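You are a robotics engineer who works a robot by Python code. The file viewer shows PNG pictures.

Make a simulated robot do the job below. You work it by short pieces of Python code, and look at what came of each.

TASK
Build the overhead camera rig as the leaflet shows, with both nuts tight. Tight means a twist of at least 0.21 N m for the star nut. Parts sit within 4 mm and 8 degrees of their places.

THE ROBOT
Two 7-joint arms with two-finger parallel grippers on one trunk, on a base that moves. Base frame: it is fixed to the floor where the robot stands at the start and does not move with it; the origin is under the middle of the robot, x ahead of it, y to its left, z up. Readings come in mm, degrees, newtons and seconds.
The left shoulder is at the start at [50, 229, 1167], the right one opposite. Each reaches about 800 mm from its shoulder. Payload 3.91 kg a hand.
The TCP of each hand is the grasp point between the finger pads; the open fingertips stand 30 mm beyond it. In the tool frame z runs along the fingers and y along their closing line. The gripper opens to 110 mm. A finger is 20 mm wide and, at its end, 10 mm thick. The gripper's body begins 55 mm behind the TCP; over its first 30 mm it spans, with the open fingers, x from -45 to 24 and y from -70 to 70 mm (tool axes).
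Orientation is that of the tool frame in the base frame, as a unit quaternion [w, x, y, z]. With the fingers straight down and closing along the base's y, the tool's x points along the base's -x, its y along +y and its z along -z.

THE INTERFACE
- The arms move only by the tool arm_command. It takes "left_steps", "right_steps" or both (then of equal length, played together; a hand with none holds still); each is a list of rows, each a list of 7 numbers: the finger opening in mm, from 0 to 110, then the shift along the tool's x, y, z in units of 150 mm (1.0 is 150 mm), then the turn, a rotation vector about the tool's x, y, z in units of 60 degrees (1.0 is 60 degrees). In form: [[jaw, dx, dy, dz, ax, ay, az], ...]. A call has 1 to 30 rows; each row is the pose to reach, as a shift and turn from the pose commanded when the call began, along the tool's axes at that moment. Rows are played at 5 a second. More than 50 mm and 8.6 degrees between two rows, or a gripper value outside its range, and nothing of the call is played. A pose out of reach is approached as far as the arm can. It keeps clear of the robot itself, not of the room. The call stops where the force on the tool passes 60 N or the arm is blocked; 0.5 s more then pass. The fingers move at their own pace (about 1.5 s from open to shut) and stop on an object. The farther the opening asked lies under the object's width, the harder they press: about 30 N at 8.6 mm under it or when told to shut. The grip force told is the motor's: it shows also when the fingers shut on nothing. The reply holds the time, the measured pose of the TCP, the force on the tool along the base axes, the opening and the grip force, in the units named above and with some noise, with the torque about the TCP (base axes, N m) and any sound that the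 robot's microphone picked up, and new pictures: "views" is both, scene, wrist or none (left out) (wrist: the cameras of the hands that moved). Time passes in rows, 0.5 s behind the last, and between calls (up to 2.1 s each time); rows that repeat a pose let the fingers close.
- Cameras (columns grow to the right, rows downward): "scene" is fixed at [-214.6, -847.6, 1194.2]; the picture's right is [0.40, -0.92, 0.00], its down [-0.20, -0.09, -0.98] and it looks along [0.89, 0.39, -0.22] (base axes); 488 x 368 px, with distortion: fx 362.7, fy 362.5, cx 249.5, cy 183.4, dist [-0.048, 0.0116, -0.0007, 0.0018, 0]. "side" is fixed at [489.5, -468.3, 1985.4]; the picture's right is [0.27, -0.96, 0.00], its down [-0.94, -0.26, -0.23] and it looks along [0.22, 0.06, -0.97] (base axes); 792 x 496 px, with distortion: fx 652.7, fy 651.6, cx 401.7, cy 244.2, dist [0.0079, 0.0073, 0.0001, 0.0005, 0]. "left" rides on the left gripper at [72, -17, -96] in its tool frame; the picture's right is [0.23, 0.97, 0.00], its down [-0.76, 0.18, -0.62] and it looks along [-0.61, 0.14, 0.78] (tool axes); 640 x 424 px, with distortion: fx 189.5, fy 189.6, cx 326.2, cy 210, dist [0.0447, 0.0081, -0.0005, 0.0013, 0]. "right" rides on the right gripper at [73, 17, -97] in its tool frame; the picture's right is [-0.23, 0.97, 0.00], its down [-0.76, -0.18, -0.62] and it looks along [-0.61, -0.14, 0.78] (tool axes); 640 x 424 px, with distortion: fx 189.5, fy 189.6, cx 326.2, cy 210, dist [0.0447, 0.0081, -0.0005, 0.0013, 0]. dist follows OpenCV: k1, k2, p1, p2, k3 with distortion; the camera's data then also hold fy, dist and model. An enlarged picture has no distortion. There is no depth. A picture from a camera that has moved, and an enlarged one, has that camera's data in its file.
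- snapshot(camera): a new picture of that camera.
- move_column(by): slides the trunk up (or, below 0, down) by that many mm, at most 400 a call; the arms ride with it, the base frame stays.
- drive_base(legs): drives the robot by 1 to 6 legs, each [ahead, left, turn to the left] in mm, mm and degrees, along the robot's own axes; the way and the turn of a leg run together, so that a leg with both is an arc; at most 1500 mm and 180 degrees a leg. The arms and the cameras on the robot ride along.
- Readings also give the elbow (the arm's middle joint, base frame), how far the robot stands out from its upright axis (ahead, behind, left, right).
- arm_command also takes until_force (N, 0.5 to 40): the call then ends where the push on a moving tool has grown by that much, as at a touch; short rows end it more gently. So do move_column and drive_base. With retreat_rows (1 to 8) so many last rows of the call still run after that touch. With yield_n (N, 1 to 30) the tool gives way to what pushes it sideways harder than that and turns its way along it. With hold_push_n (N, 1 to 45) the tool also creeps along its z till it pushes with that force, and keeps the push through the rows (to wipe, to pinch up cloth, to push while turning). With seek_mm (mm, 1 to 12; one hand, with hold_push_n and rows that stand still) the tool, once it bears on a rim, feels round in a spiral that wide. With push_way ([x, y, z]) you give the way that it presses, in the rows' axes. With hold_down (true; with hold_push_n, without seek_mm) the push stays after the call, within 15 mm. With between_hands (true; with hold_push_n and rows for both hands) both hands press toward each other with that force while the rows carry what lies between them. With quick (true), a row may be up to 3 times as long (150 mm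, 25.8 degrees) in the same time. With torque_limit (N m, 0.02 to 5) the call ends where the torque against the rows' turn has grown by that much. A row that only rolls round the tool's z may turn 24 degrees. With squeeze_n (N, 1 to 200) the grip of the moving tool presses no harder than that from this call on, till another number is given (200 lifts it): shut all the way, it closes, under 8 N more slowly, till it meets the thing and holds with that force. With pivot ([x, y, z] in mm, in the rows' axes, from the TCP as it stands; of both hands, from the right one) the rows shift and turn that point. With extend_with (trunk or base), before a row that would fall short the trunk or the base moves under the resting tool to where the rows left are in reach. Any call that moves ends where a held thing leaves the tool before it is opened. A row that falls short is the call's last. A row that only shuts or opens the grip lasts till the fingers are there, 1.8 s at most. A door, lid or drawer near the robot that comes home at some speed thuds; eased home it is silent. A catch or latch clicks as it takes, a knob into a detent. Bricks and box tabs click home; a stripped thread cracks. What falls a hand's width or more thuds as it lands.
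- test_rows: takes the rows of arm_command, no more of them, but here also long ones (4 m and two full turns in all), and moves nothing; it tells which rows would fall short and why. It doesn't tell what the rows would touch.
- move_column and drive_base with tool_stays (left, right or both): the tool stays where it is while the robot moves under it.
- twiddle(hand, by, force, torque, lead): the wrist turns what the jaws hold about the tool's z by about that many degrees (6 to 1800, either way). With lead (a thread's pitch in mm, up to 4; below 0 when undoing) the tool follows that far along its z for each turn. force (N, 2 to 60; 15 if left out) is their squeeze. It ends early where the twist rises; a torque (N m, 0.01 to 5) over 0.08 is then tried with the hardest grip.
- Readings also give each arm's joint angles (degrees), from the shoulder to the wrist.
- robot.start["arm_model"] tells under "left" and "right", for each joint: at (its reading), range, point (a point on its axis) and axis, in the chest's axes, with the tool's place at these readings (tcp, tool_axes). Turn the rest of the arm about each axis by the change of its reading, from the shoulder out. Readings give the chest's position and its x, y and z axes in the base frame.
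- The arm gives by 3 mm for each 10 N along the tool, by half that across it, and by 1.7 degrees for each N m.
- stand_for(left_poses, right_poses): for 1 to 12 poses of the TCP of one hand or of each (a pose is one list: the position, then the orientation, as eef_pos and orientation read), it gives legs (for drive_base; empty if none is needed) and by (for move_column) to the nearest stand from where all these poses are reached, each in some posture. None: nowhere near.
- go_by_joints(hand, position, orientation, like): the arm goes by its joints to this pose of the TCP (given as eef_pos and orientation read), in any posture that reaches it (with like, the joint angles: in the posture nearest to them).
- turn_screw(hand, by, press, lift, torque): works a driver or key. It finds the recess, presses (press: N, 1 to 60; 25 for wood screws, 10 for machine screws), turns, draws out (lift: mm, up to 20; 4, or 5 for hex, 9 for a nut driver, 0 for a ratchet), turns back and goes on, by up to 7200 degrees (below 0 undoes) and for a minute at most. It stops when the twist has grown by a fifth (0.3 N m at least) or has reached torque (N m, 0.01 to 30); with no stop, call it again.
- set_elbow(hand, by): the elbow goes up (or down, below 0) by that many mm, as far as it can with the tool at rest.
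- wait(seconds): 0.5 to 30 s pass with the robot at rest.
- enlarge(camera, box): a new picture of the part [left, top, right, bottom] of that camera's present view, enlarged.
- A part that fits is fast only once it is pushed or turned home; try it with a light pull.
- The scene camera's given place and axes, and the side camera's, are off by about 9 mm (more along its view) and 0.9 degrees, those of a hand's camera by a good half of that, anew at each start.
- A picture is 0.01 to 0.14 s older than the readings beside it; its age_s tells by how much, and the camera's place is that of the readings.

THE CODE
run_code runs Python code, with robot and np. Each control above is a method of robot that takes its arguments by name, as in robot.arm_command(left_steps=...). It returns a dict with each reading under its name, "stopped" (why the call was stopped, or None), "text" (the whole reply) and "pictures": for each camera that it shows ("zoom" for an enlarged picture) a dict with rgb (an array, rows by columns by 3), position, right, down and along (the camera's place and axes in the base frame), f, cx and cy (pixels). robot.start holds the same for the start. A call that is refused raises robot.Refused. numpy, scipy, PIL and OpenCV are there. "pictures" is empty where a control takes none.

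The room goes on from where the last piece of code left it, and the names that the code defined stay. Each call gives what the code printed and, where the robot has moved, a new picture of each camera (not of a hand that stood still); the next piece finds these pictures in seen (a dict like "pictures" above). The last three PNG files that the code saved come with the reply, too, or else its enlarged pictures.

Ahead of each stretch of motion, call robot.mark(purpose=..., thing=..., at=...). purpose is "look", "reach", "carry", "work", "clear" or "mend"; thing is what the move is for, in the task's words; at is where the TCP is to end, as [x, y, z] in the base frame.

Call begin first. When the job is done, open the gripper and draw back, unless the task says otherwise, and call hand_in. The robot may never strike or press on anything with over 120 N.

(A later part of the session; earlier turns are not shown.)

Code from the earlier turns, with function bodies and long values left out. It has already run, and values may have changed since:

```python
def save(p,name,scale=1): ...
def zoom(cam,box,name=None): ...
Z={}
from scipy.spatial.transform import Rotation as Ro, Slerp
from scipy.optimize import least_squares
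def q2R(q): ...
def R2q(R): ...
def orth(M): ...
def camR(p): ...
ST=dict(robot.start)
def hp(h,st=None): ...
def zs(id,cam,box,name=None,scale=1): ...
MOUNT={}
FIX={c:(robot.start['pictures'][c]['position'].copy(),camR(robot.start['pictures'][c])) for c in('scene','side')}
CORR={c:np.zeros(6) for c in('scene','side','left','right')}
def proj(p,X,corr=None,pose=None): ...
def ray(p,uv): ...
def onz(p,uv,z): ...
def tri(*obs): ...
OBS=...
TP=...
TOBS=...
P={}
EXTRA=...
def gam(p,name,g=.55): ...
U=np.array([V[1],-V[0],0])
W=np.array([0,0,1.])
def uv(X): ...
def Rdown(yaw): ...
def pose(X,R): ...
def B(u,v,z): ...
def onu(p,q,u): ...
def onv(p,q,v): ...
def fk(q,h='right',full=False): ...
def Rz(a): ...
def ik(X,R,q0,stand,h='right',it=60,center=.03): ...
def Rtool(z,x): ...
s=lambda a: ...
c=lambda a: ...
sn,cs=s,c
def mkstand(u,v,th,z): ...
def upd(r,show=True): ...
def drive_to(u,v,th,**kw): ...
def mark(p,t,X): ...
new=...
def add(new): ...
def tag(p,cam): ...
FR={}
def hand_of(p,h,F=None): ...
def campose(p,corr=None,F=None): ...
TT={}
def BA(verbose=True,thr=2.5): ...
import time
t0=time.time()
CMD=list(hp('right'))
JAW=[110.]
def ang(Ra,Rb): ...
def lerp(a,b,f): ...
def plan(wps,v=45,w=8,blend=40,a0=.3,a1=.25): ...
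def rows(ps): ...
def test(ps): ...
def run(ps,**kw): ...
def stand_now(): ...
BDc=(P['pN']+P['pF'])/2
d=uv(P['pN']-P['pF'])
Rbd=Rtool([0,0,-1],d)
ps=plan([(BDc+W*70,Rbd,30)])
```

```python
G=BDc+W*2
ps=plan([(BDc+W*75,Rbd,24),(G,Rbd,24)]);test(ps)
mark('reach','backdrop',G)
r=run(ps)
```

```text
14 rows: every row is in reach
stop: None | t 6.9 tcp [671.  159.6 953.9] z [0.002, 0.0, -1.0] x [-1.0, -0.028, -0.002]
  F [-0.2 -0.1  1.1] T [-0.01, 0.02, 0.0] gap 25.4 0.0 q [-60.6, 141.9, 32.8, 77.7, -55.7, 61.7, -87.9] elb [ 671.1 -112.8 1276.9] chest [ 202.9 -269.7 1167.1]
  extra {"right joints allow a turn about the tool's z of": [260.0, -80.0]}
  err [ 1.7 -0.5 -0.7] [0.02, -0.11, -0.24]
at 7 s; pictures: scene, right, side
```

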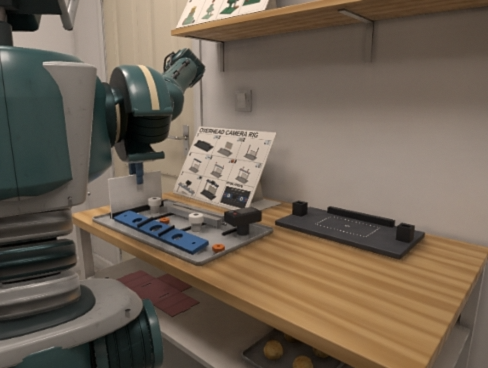

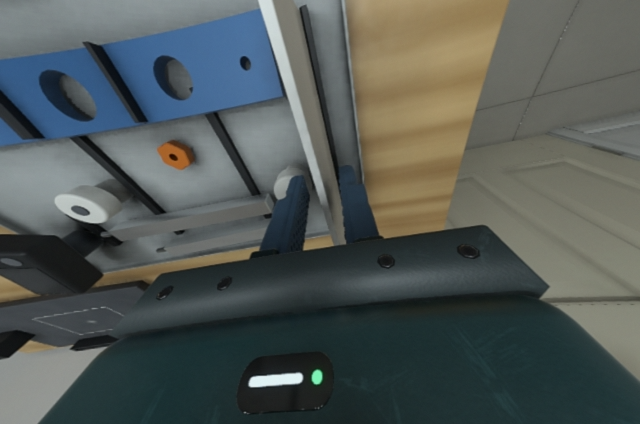

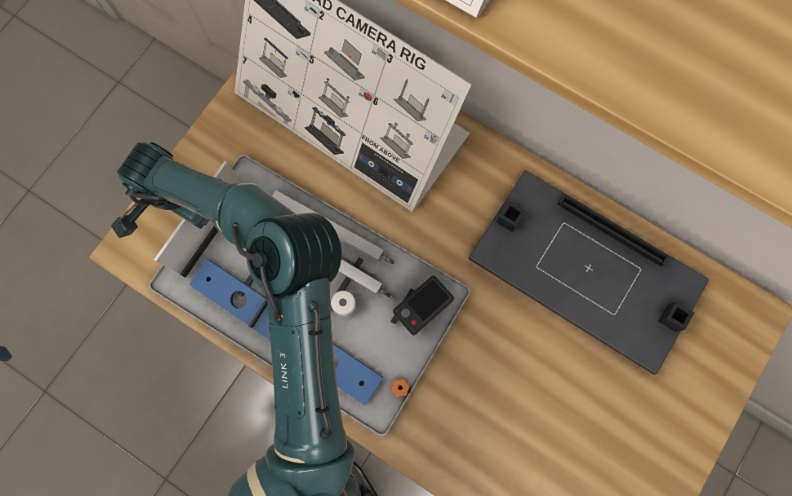

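```python
zs('rG','right',[0,240,140,370],'a.png',1.5)
zs('rH','right',[50,5,300,235],'b.png',1.5)
def grip(j=0,n=1,**kw): return run([(CMD[0],CMD[1],j)]*n,**kw)
r=grip(0)
HOLD_BD=hp('right')
```

```text
stop: None | t 7.7 tcp [671.4 159.9 955.2] z [0.002, 0.002, -1.0] x [-1.0, -0.028, -0.002]
  F [0.8 0.8 1.5] T [0.04, 0.01, 0.02] gap 4.4 30.6 q [-60.5, 141.9, 32.8, 77.7, -55.6, 61.8, -87.9] elb [ 673.3 -110.1 1275.4] chest [ 202.9 -269.7 1167.1]
  extra {'left_mean force': [0.12, 0.18, 0.05], 'right_mean force': [0.28, 0.21, 0.34], "right joints allow a turn about the tool's z of": [260.0, -80.0]}
  err [ 2.2 -0.2  0.6] [0.13, -0.09, -0.24]
at 8 s; pictures: scene, right, side, a.png, b.png
```

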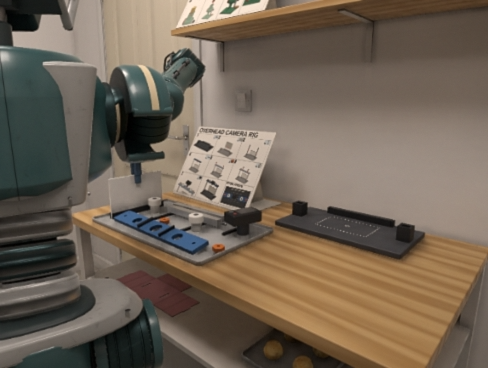

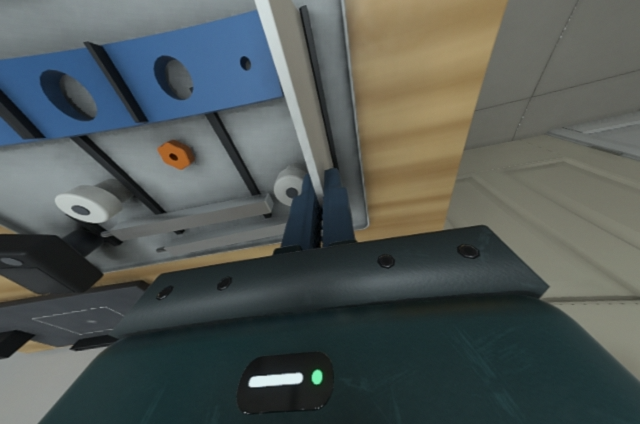

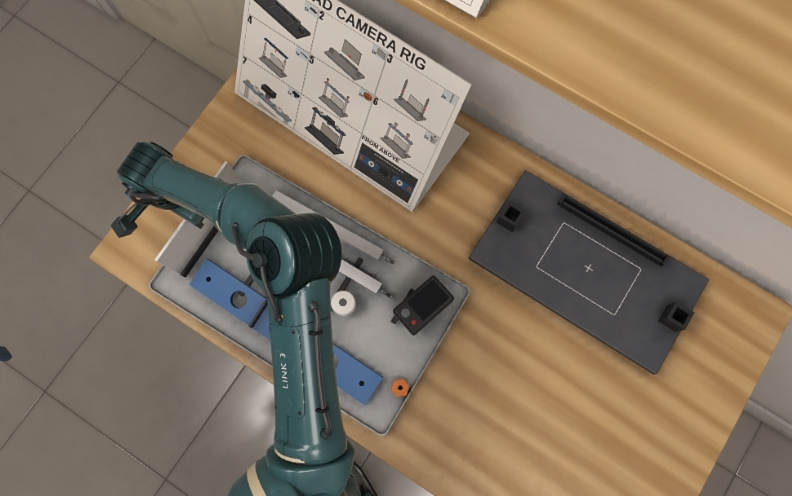

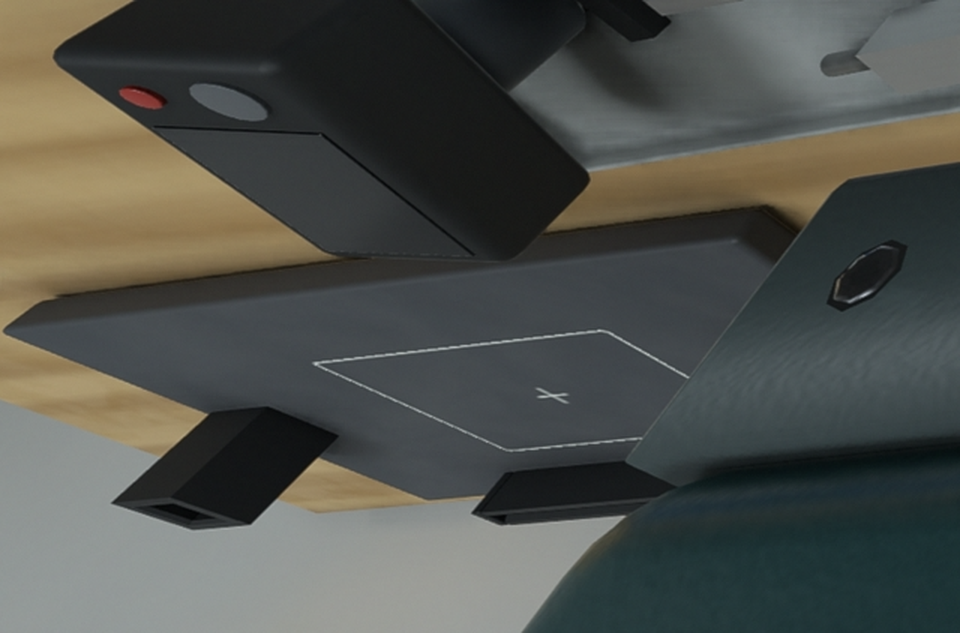

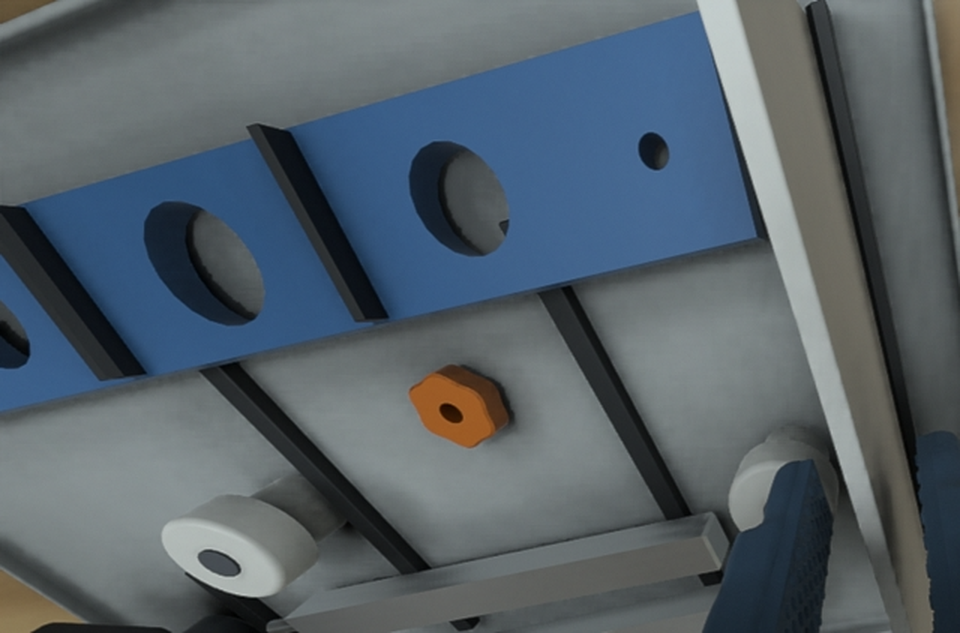

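```python
add({'red':('rG',142,98),'grey':('rG',228,103),'X':('rG',553,396),'s2NR':('rG',110,504),'s2NL':('rG',167,497),'s2FL':('rG',249,526),'s2FR':('rG',191,531),'s2bNL':('rG',268,406),'e2NL':('rG',477,513),
 'hL':('rH',654,151),'n1':('rH',451,413),'l2':('rH',219,563),'bFL':('rH',757,238),'aFL':('rH',717,571),'aNL':('rH',702,536)})
OBS['e2NL'].pop()
BA(['pN','pF','X','s1NL','s2NL','n1','aNL','cNL','cNRb','bNL'])
mark('carry','backdrop',B(1057,-448,1000))
r=run(plan([(CMD[0]+W*120,)],a0=.2))
r=drive_to(243,-400,75);CMD[:]=hp('right');print(r['robot x, y, heading'])
zs('sdBD2','side',[170,130,330,300],'a.png',1.5)
```

```text
red [-4.7 -2.5] [-24.8   2.8]
grey [-2.7 -2.9] [-21.4   2.3]
X [-1.2 -3.4] [-13.4   1.7]
s2NR [ 1.5 -4.5] [-16.4   2.6]
s2NL [ 3.9 -3.3] [-13.2   3.6]
s2FL [ 3.1 -5. ] [-12.8   1.8]
s2FR [ 3.5 -4.6] [-13.2   2.4]
s2bNL [-0.2 -3. ] [-15.8   2.8]
e2NL [ 2.4 -4.8] [-10.4   1. ]
hL [-5.8 -4.3] [-11.3  -3.7]
n1 [-4.5 -1.5] [-10.8  -0.4]
l2 [-4.7 -0.5] [-13.5   1.5]
bFL [-5.3 -4.9] [-10.1  -3.7]
aFL [ 0.6 -3.2] [-3.6 -1.4]
aNL [-1.6 -1.3] [-6.   0.4]
cost 52.9 446 [('cNRb', 'rC', [4.6, -1.3])]
pN [570.3 157.1 952.6] [0.5 0.4 0.6]
pF [768.8 163.5 952.6] [0.7 0.6 0.6]
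X [ 977.  -448.1  836.8] [1.1 1.2 0.9]
s1NL [ 959.9 -266.6  875.9] [0.9 0.9 0.9]
s2NL [ 959.6 -595.6  876. ] [1.1 1.2 0.9]
n1 [653.4 -11.5 840.5] [0.5 0.4 0.6]
aNL [723.9  69.3 850.8] [0.5 0.5 0.7]
cNL [770.8 101.  842.6] [0.6 0.5 0.7]
cNRb [ 785.  -126.4  823.2] [0.7 0.6 0.8]
bNL [564.1 131.1 835.3] [0.6 0.4 0.7]
{('right', 3.7): [0.45, 0.1, 0.15, -0.01, -0.1, -0.15], ('right', 6.9): [-0.48, -0.18, 0.11, 0.06, 0.14, 0.02]}
stop: None | t 9.4 tcp [ 670.7  161.  1074.4] z [0.002, 0.0, -1.0] x [-1.0, -0.028, -0.002]
  F [ 0.4  0.3 -0.3] T [0.01, 0.0, -0.02] gap 4.4 30.1 q [-48.5, 142.8, 34.6, 74.3, -51.0, 76.4, -90.5] elb [ 662.4 -139.  1322.9] chest [ 203.  -269.7 1167.1]
  extra {"right joints allow a turn about the tool's z of": [260.0, -80.0]}
  err [ 1.5  0.9 -0.2] [0.02, -0.11, -0.24]
leg [-114.4  -74.5] -0.09346801644022662
stop: stopped in leg 1: the robot was blocked (the scanner: something stands in the base's way); the commanded pose is now the measured one | t 13.8 tcp [ 695.1   86.7 1075.1] z [0.002, 0.002, -1.0] x [-1.0, -0.028, -0.002]
  F [-0.  -0.2  1. ] T [-0.01, -0.01, -0.02] gap 4.4 30.1 q [-48.4, 142.8, 34.6, 74.5, -51.0, 76.4, -90.5] elb [ 683.  -208.3 1321.9] chest [ 226.  -345.5 1165.8]
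  extra {'stops so far': 1, 'stopped in leg 1': "the robot was blocked (the scanner: something stands in the base's way); the commanded pose is now the measured one"}
[109.4, -396.7, 57.5]
at 14 s; pictures: scene, right, left, side, a.png
```

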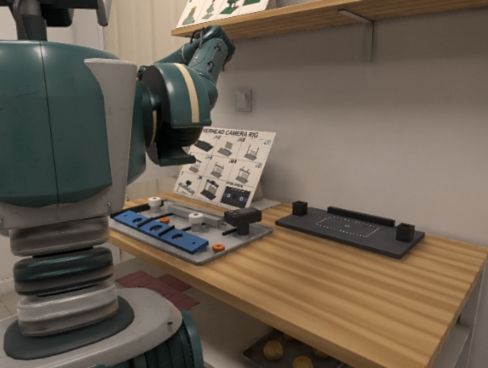

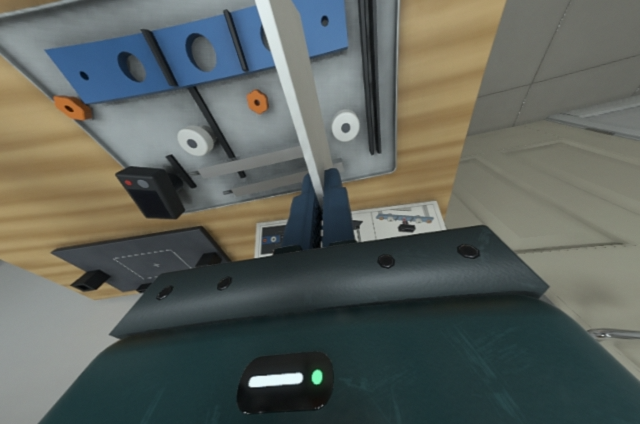

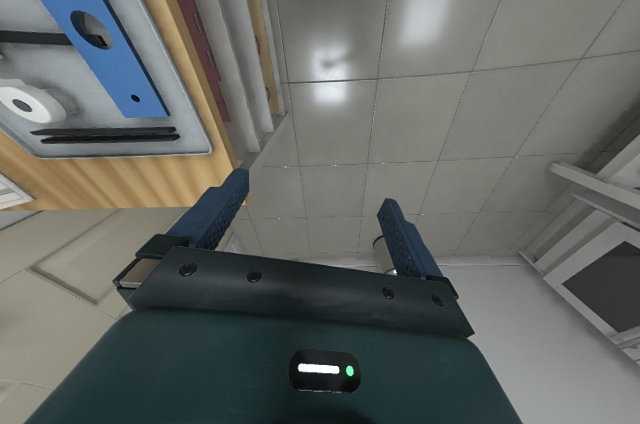

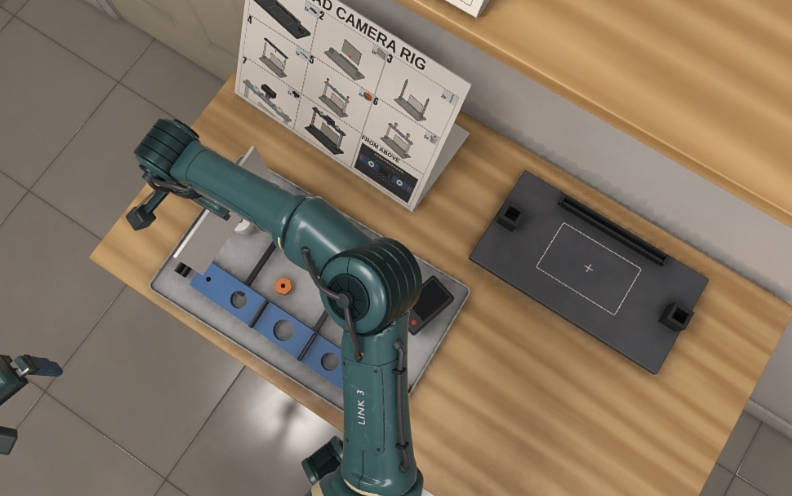

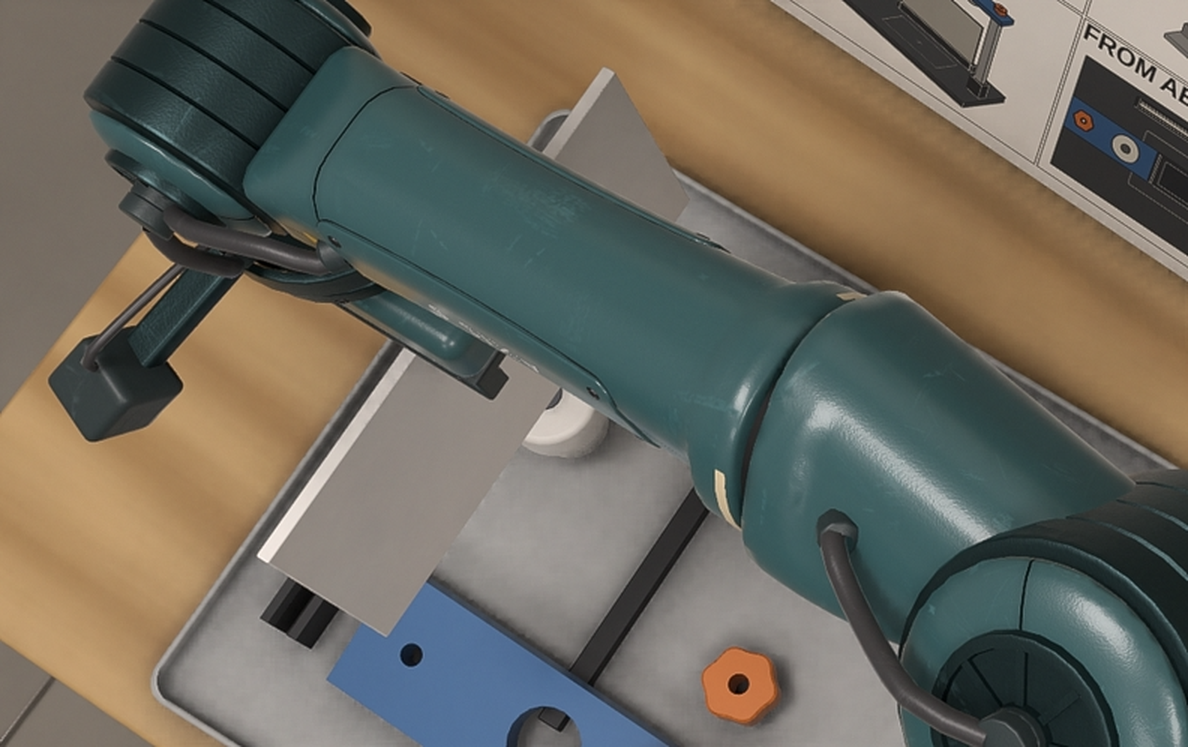

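```python
r=drive_to(223,-410,75.1);CMD[:]=hp('right');print(r['robot x, y, heading'])
S1=np.mean([P['s1'+c] for c in('FL','FR','NL','NR')],0);S2=np.mean([P['s2'+c] for c in('FL','FR','NL','NR')],0)
SL=np.mean([P[n] for n in('e1NL','e1FR','e2NL','e2FR')],0);print(uv(S1),uv(S2),uv(SL))
def ontool(p,q,axis,val):
    p=Z[p] if isinstance(p,str) else p
    t,d=ray(p,q);T,R=hand_of(p,'right');t=R.T@(t-T);d=R.T@d;return t+d*(val-t[axis])/d[axis]
print([ontool('sdBD2',q,1,-2.5) for q in[(269,563),(614,72),(387,637)]],[ontool('sdBD2',q,2,2.3) for q in[(263,559),(609,69)]])
Rsl=Rtool([0,0,-1],[0,1,0])
ps=plan([(B(800,-330,1075),Rtool([0,0,-1],[-.6,.8,0])),(B(1000,-448,1030),Rsl),(B(1050,-448,1000),Rsl)],blend=[150,50]);test(ps)
test([(B(1058,-448,965),Rsl,0)])
```

```text
leg [-63.  -15.5] 0.006531983559767696
stop: None | t 15.1 tcp [ 692.9   21.1 1075.4] z [0.002, 0.002, -1.0] x [-1.0, -0.028, -0.002]
  F [0.8 0.7 0.2] T [-0.01, 0.01, 0.0] gap 4.4 29.9 q [-48.4, 142.8, 34.6, 74.5, -51.0, 76.4, -90.5] elb [ 682.5 -275.7 1325. ] chest [ 224.5 -410.8 1167.6]
  extra {'stops so far': 1}
[93.3, -457.0, 57.1]
[ 976.9 -283.8  875.9] [ 976.9 -612.8  876. ] [1057.6 -448.3  855.5]
[array([101.9,  -2.5,   4.1]), array([-96.7,  -2.5,   2.8]), array([102.5,  -2.5, 132.2])] [array([101.8,  -0.8,   2.3]), array([-96.6,  -0.7,   2.3])]
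18 rows: every row is in reach
1 rows: every row is in reach
at 15 s; pictures: scene, right, left, side
```

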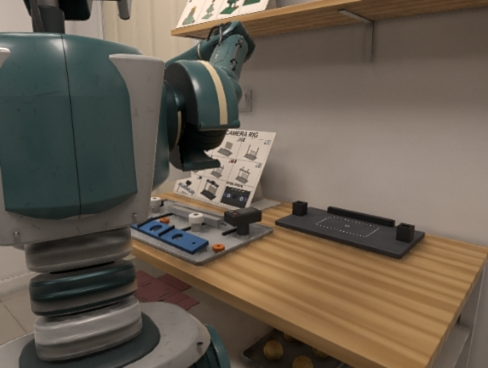

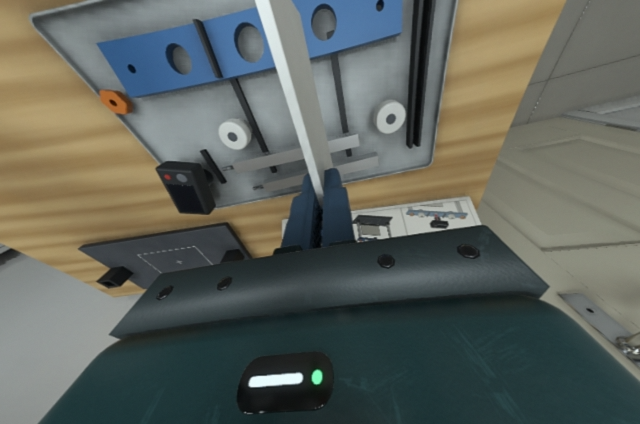

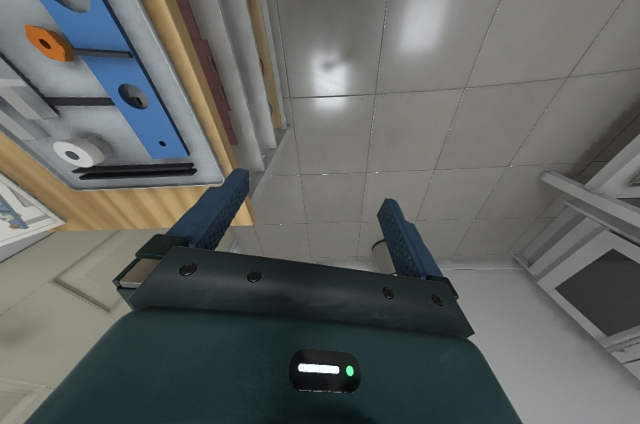

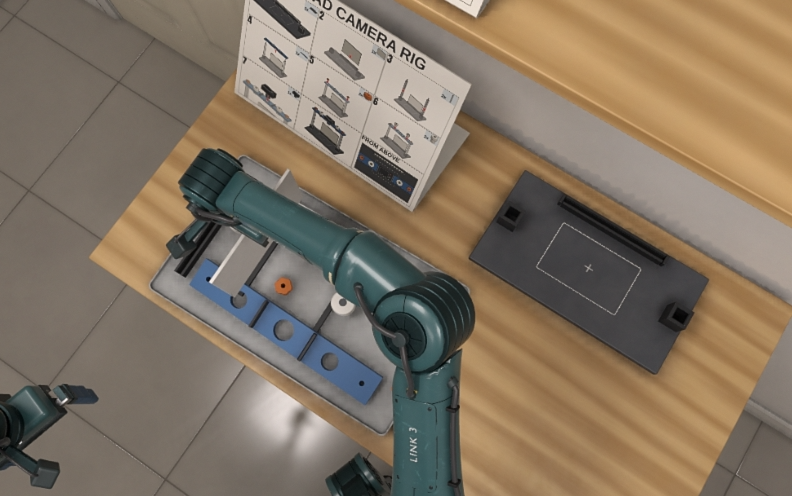

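```python
ps=plan([(B(800,-330,1075),Rtool([0,0,-1],[-.6,.8,0])),(B(1000,-451,1035),Rsl),(B(1055.5,-451,998),Rsl)],blend=[150,50],a1=.15)
mark('carry','backdrop',B(1057.6,-451,968))
r=run(ps)
gam(zs('scBD','scene',[315,160,410,232],scale=2),'a.png')
gam(zs('rBD','right',[230,0,430,230],scale=1.5),'b.png')
gam(zs('sdBD3','side',[545,165,705,275],scale=1.5),'c.png')
```

```text
stop: None | t 19.6 tcp [1054.5 -452.6  997.2] z [0.0, -0.003, -1.0] x [-0.003, 1.0, -0.003]
  F [-0.1  0.6 -0.3] T [0.03, 0.01, -0.01] gap 4.4 29.9 q [28.2, 96.3, -41.1, 32.0, -76.4, 88.1, -77.1] elb [ 757.4 -500.3 1192.7] chest [ 224.3 -410.7 1167.9]
  extra {"right joints allow a turn about the tool's z of": [250.0, -90.0], 'stops so far': 1}
  err [-1.  -1.6 -0.8] [-0.16, -0.02, 0.19]
at 20 s; pictures: scene, right, side, a.png, b.png, c.png
```

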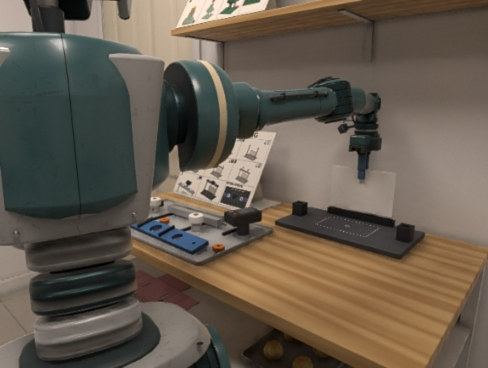

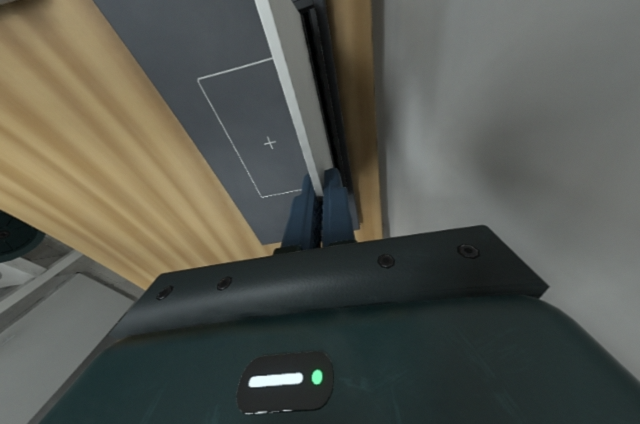

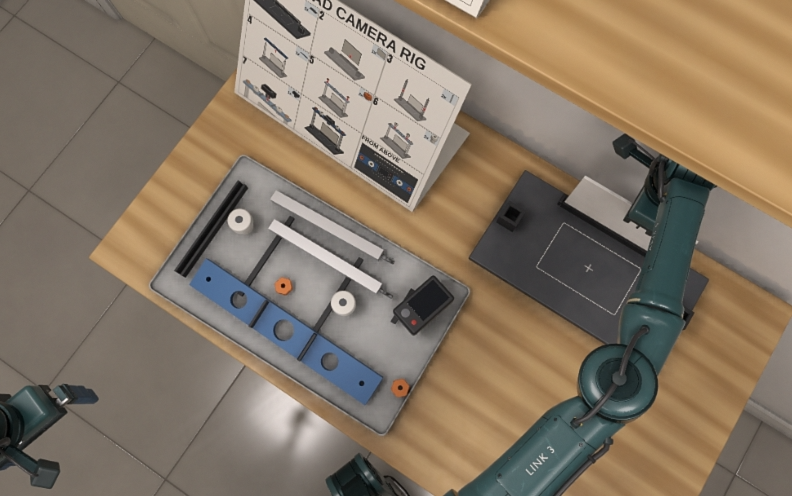

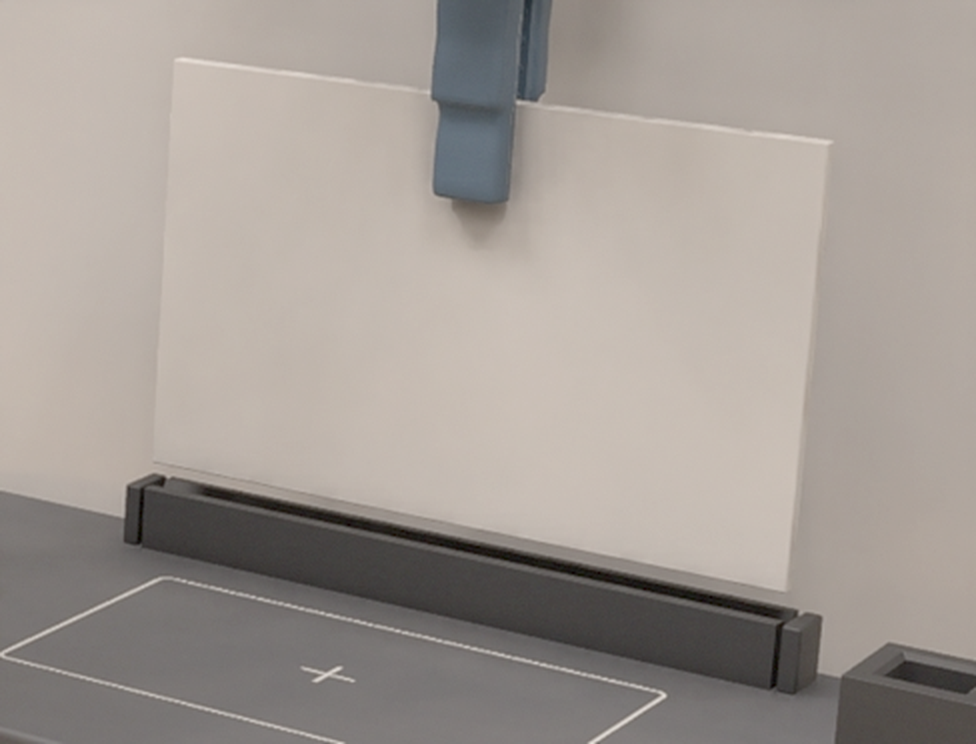

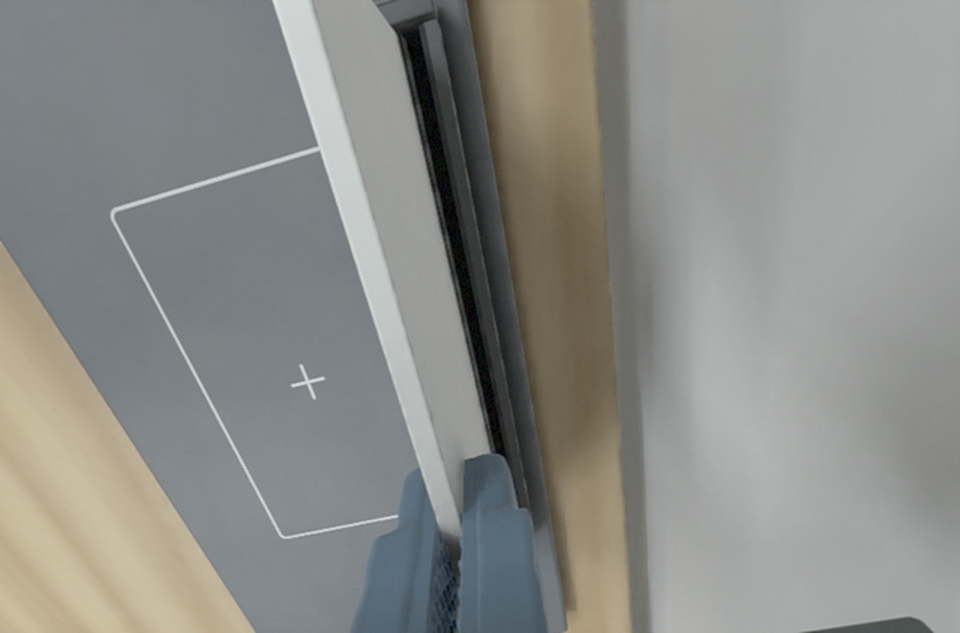

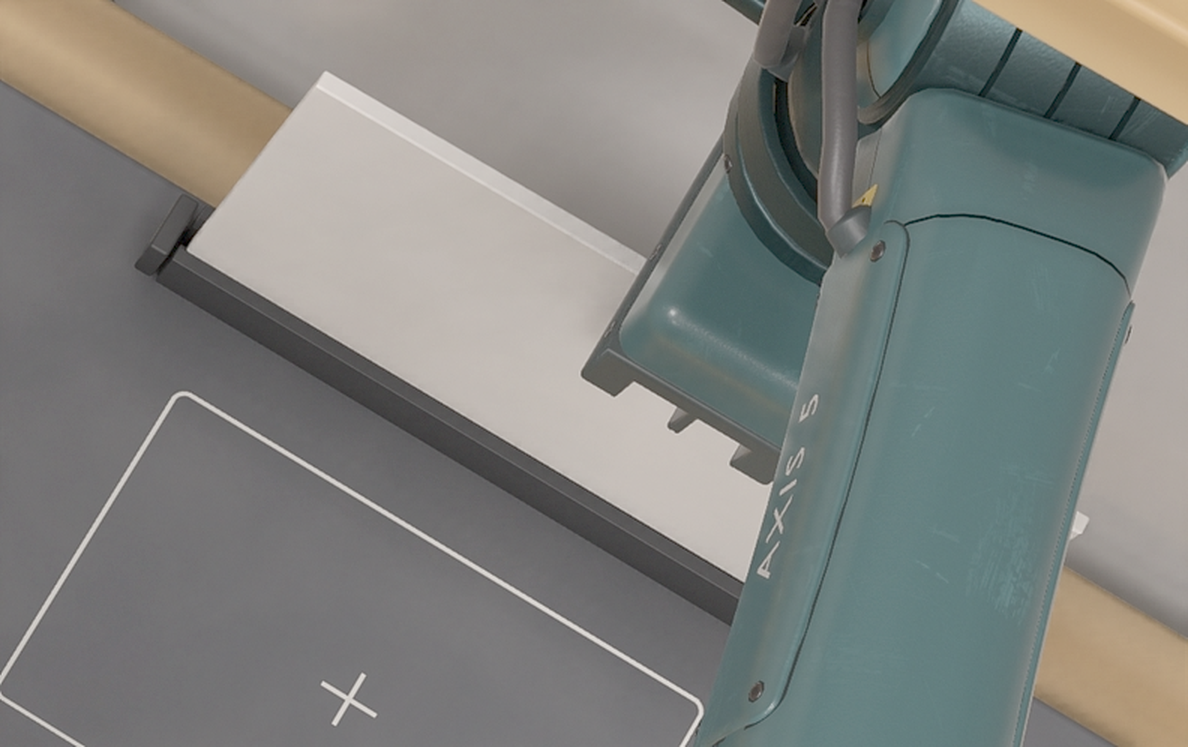

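```python
add([('X',('rBD',308,381.5)),('rNL',('rBD',111,212)),('rNR',('rBD',283,538)),('X',('sdBD3',348.5,699)),('X',('scBD',328,674))])
BA(['X','s1NL','s2NL'])
def frames():
    global S1,S2,SL
    S1=np.mean([P['s1'+c] for c in('FL','FR','NL','NR')],0);S2=np.mean([P['s2'+c] for c in('FL','FR','NL','NR')],0)
    SL=np.mean([P[n] for n in('e1NL','e1FR','e2NL','e2FR')],0);print(uv(S1),uv(S2),uv(SL))
frames()
for n,a,b in[('BL front',(186,250),(153,462)),('TL front',(316,85),(175,60)),('TR front',(1081,534),(826,144))]:
    X,e=tri(('sdBD3',a),('scBD',b));print(n,uv(X),e)
zb=tri(('sdBD3',(186,250)),('scBD',(153,462)))[0][2]
q=onz('sdBD3',(743,584),zb);print(uv(q),uv(onu('scBD',(786,590),q@U)))
print('back edge',uv(onz('rBD',(398,37),zb)),uv(onz('rBD',(491,450),zb)),'slot back wall outer',uv(onz('rBD',(439,22),SL[2])),uv(onz('rBD',(518,500),SL[2])))
print([uv(P[n]) for n in('e1NL','e1FR','e2NL','e2FR')])
```

```text
X [-7.5 -4.2] [-7.2  0.6]
rNL [-11.9  -6.3] [-10.7  -0.5]
rNR [-5.9 -1.6] [-5.9  1.9]
X [ 0.2 -0.7] [ 0.2 -0.7]
X [-0.3 -0.3] [-0.3 -0.3]
cost 55.3 462 [('cNRb', 'rC', [4.5, -1.3])]
X [ 978.5 -450.2  836.1] [0.7 0.6 0.9]
s1NL [ 961.4 -268.   875.4] [0.6 0.5 0.9]
s2NL [ 961.1 -598.1  875.5] [0.7 0.7 0.9]
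{('right', 6.9): [0.01, -0.15, -0.03, 0.1, 0.06, 0.05], ('right', 19.6): [-0.14, 0.28, 0.15, 0.07, 0.05, -0.01]}
[ 978.5 -285.2  875.4] [ 978.3 -615.4  875.5] [1059.5 -450.4  854.9]
BL front [1051.5 -351.8  864. ] [0.2, 0.2]
TL front [1051.9 -351.5  993.3] [0.3, 0.3]
TR front [1051.9 -551.   994.1] [0.2, 0.2]
[1051.3 -517.   864. ] [1051.3 -551.7  865.7]
back edge [1056.2 -352.7  864. ] [1056.8 -489.9  864. ] slot back wall outer [1068.9 -351.1  854.9] [1064.  -523.4  854.9]
[array([1051. , -343.8,  854.8]), array([1068.3, -348.4,  855. ]), array([1050.6, -552.2,  854.9]), array([1068.3, -557.1,  854.9])]
at 20 s; pictures: none, as the robot has not moved
```

```python
p0=CMD[0]+B(5.6,1.1,0)
ps=plan([(p0-W*2,),(p0-W*32,)],v=5,blend=3,a0=.5,a1=.5)
r=run(ps,until_force=7)
gam(zs('scBD','scene',[315,160,410,232],scale=2),'a.png')
gam(zs('t','right',[230,0,430,230],scale=1.5),'b.png')
```

```text
stop: None | t 21.7 tcp [1062.2 -450.3  968.1] z [-0.001, -0.002, -1.0] x [-0.0, 1.0, -0.002]
  F [-0.3 -1.3  5.1] T [0.08, 0.1, -0.03] gap 4.4 30.0 q [25.4, 89.4, -27.1, 25.0, -88.7, 88.8, -80.0] elb [ 760.5 -483.4 1165.2] chest [ 223.8 -412.  1167. ]
  extra {"right joints allow a turn about the tool's z of": [250.0, -90.0], 'stops so far': 1}
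  err [ 1.1 -0.4  2.1] [-0.09, 0.07, 0.03]
at 22 s; pictures: scene, right, side, a.png, b.png
```

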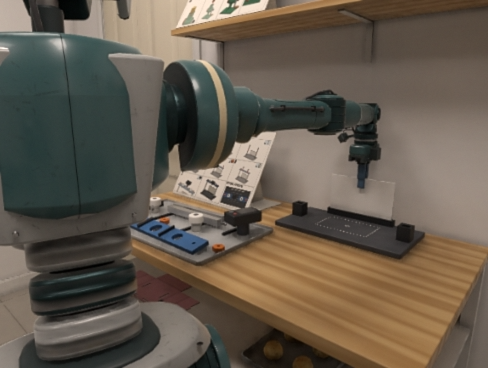

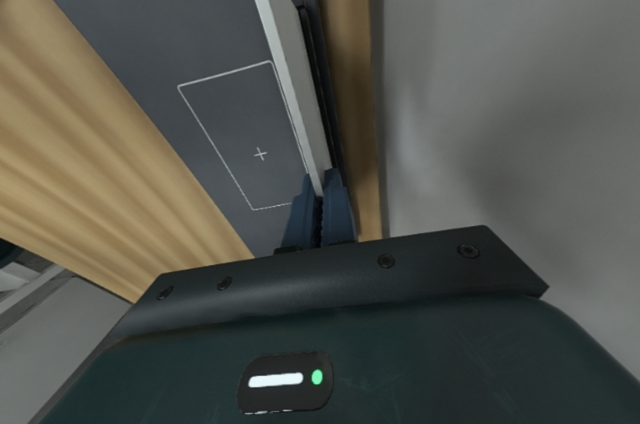

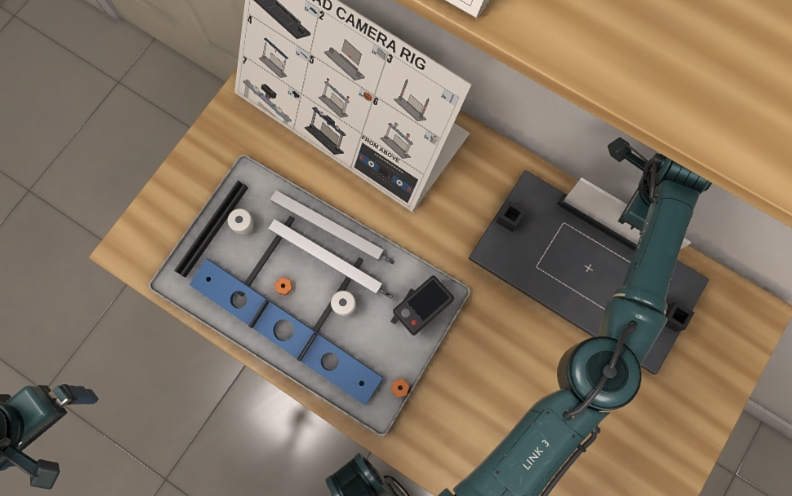

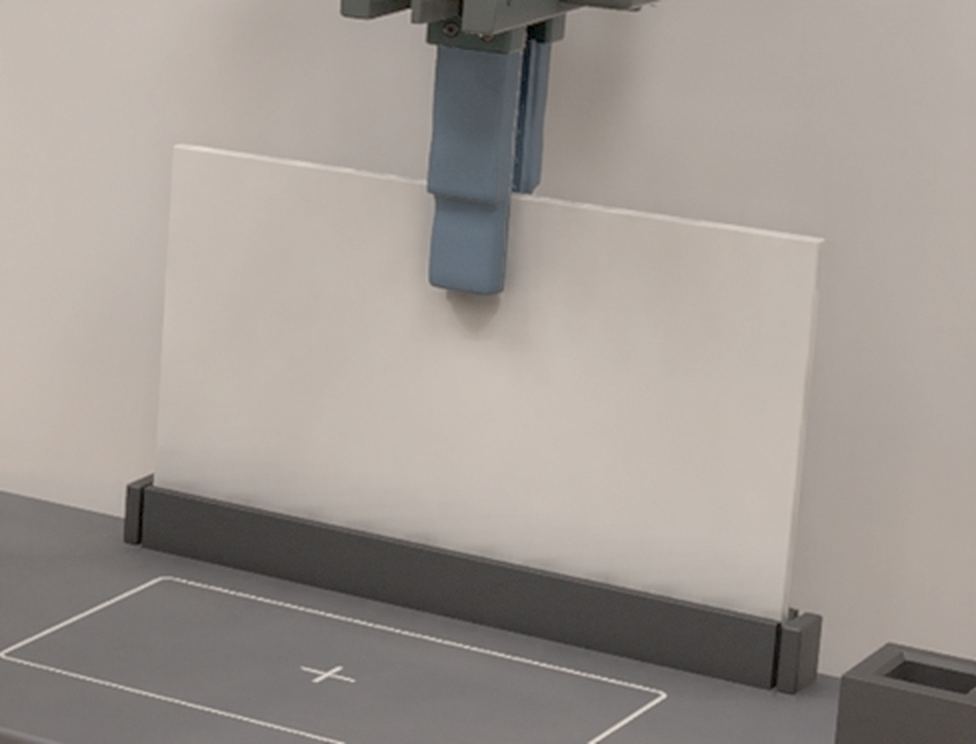

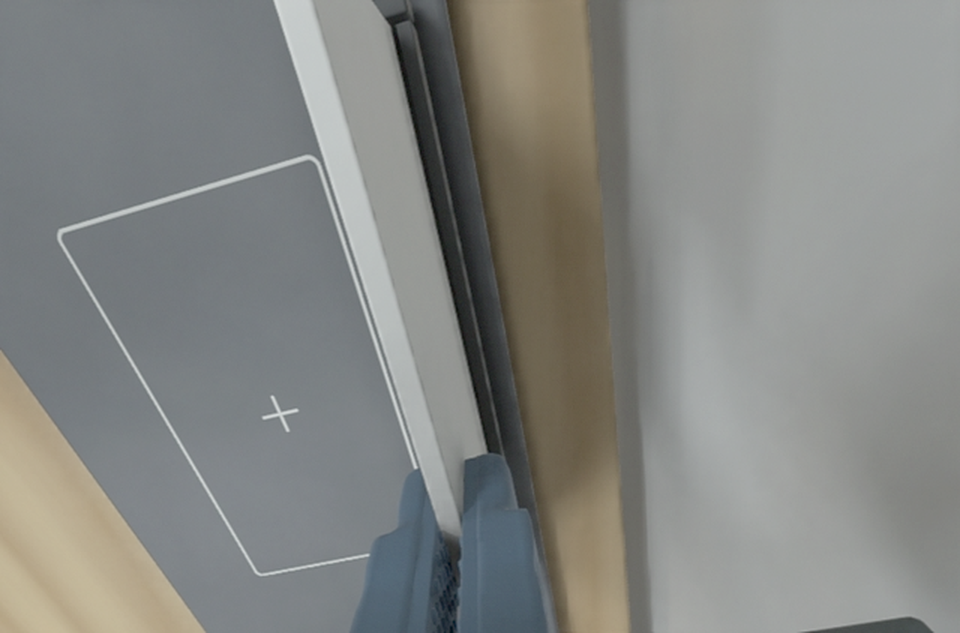

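```python
mark('work','backdrop',CMD[0]-W*3)
r=run([(CMD[0]-W*1.5,Rsl,0),(CMD[0]-W*3,Rsl,0)])
P['cFR']=onz('sdP2',(359,57),P['cNR'][2])
def post(k,al=35,s=117,low=826,side=1):
    L=(P[k+'NL']+P[k+'FL'])/2-W*9.9;R_=(P[k+'NR']+P[k+'FR'])/2-W*9.9
    a=L-R_;a[2]=0;ln=np.linalg.norm(a);a/=ln
    z=a*sn(al)-W*cs(al);x=side*(a*cs(al)+W*sn(al));R=np.array([x,np.cross(z,x),z]).T
    tz=low+30*cs(al)+10*sn(al);C=L-a*s;G=C-z*(tz-C[2])/cs(al)
    return G,R,R.T@(L-G),ln
for side in(1,-1):
    G,Rg,bt,ln=post('a',side=side);Rp=Rtool([cs(35),0,-sn(35)],[0,0,-side]);print(uv(G),bt,ln)
    for S in(S2,S1):
        H=S+W*10-Rp@bt
        test([(CMD[0]+W*55,Rsl,24),(G+W*70,Rg,36),(G,Rg,36),(G+W*130,Rg,0),(H+B(-60,0,40),Rp,0),(H,Rp,0),(H-W*50,Rp,0)])
```

```text
stop: None | t 22.5 tcp [1061.8 -450.3  968. ] z [0.004, -0.001, -1.0] x [-0.0, 1.0, -0.001]
  F [-0.7 -0.   8.9] T [0.04, 0.07, 0.0] gap 4.4 29.6 q [23.7, 90.1, -28.4, 25.6, -85.8, 88.0, -79.8] elb [ 763.1 -484.  1165. ] chest [ 223.3 -411.9 1167. ]
  extra {"right joints allow a turn about the tool's z of": [250.0, -90.0], 'stops so far': 1}
  err [ 0.7 -0.4  5. ] [-0.04, -0.25, 0.03]
[738.5 -58.9 856.3] [95.8 -0.  86.7] 228.23245301549585
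7 rows: every row is in reach
7 rows: every row is in reach
[738.5 -58.9 856.3] [-95.8   0.   86.7] 228.23245301549585
7 rows: every row is in reach
7 rows: every row is in reach
at 22 s; pictures: scene, side
```

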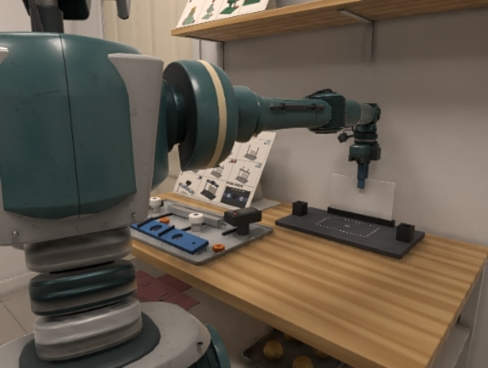

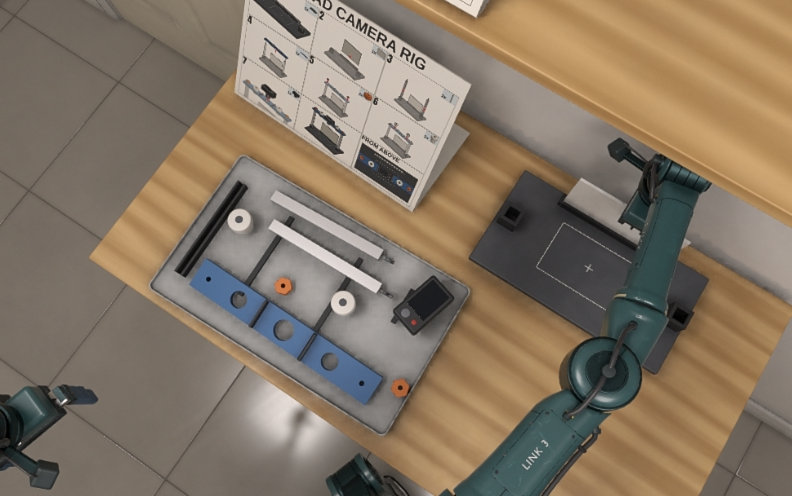

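```python
G,Rg,bt,ln=post('a',side=1)
top=CMD[0]+W*62
mark('clear','backdrop',top)
r=run([(CMD[0]+W*3,Rsl,22),(CMD[0]+W*5,Rsl,22)])
mark('reach','post',G)
ps=plan([(top,Rsl,22),(B(930,-370,1040),Rsl,38),(G-Rg[:,2]*45+W*45,Rg,38),(G,Rg,38)],blend=[18,80,35],a1=.18);test(ps)
r=run(ps)
zs('t','right',[200,60,440,260],'a.png',1.5)
```

```text
stop: None | t 23.3 tcp [1062.7 -449.3  967.9] z [-0.002, 0.001, -1.0] x [-0.003, 1.0, 0.001]
  F [-0.4 -1.  -0.3] T [0.02, 0.01, 0.01] gap 22.3 0.0 q [27.5, 88.4, -24.5, 24.0, -93.3, 90.1, -80.5] elb [ 762.4 -479.5 1161.6] chest [ 224.2 -411.2 1165.8]
  extra {"right joints allow a turn about the tool's z of": [250.0, -90.0], 'stops so far': 1}
  err [ 0.9  1.  -5.1] [0.07, 0.09, 0.19]
18 rows: every row is in reach
stop: None | t 27.8 tcp [736.7 -57.4 857.1] z [-0.018, 0.57, -0.821] x [-0.021, 0.821, 0.57]
  F [-0.3  0.5  0.2] T [-0.01, -0.0, -0.06] gap 35.8 0.1 q [31.6, 78.5, -52.7, 103.1, -110.6, 38.0, 10.0] elb [ 760.4 -449.3 1107.7] chest [ 224.1 -411.  1166.2]
  extra {"right joints allow a turn about the tool's z of": [160.0, -180.0], 'stops so far': 1}
  err [-1.8  1.5  0.8] [-0.23, 0.16, -0.24]
at 28 s; pictures: scene, right, side, a.png
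```

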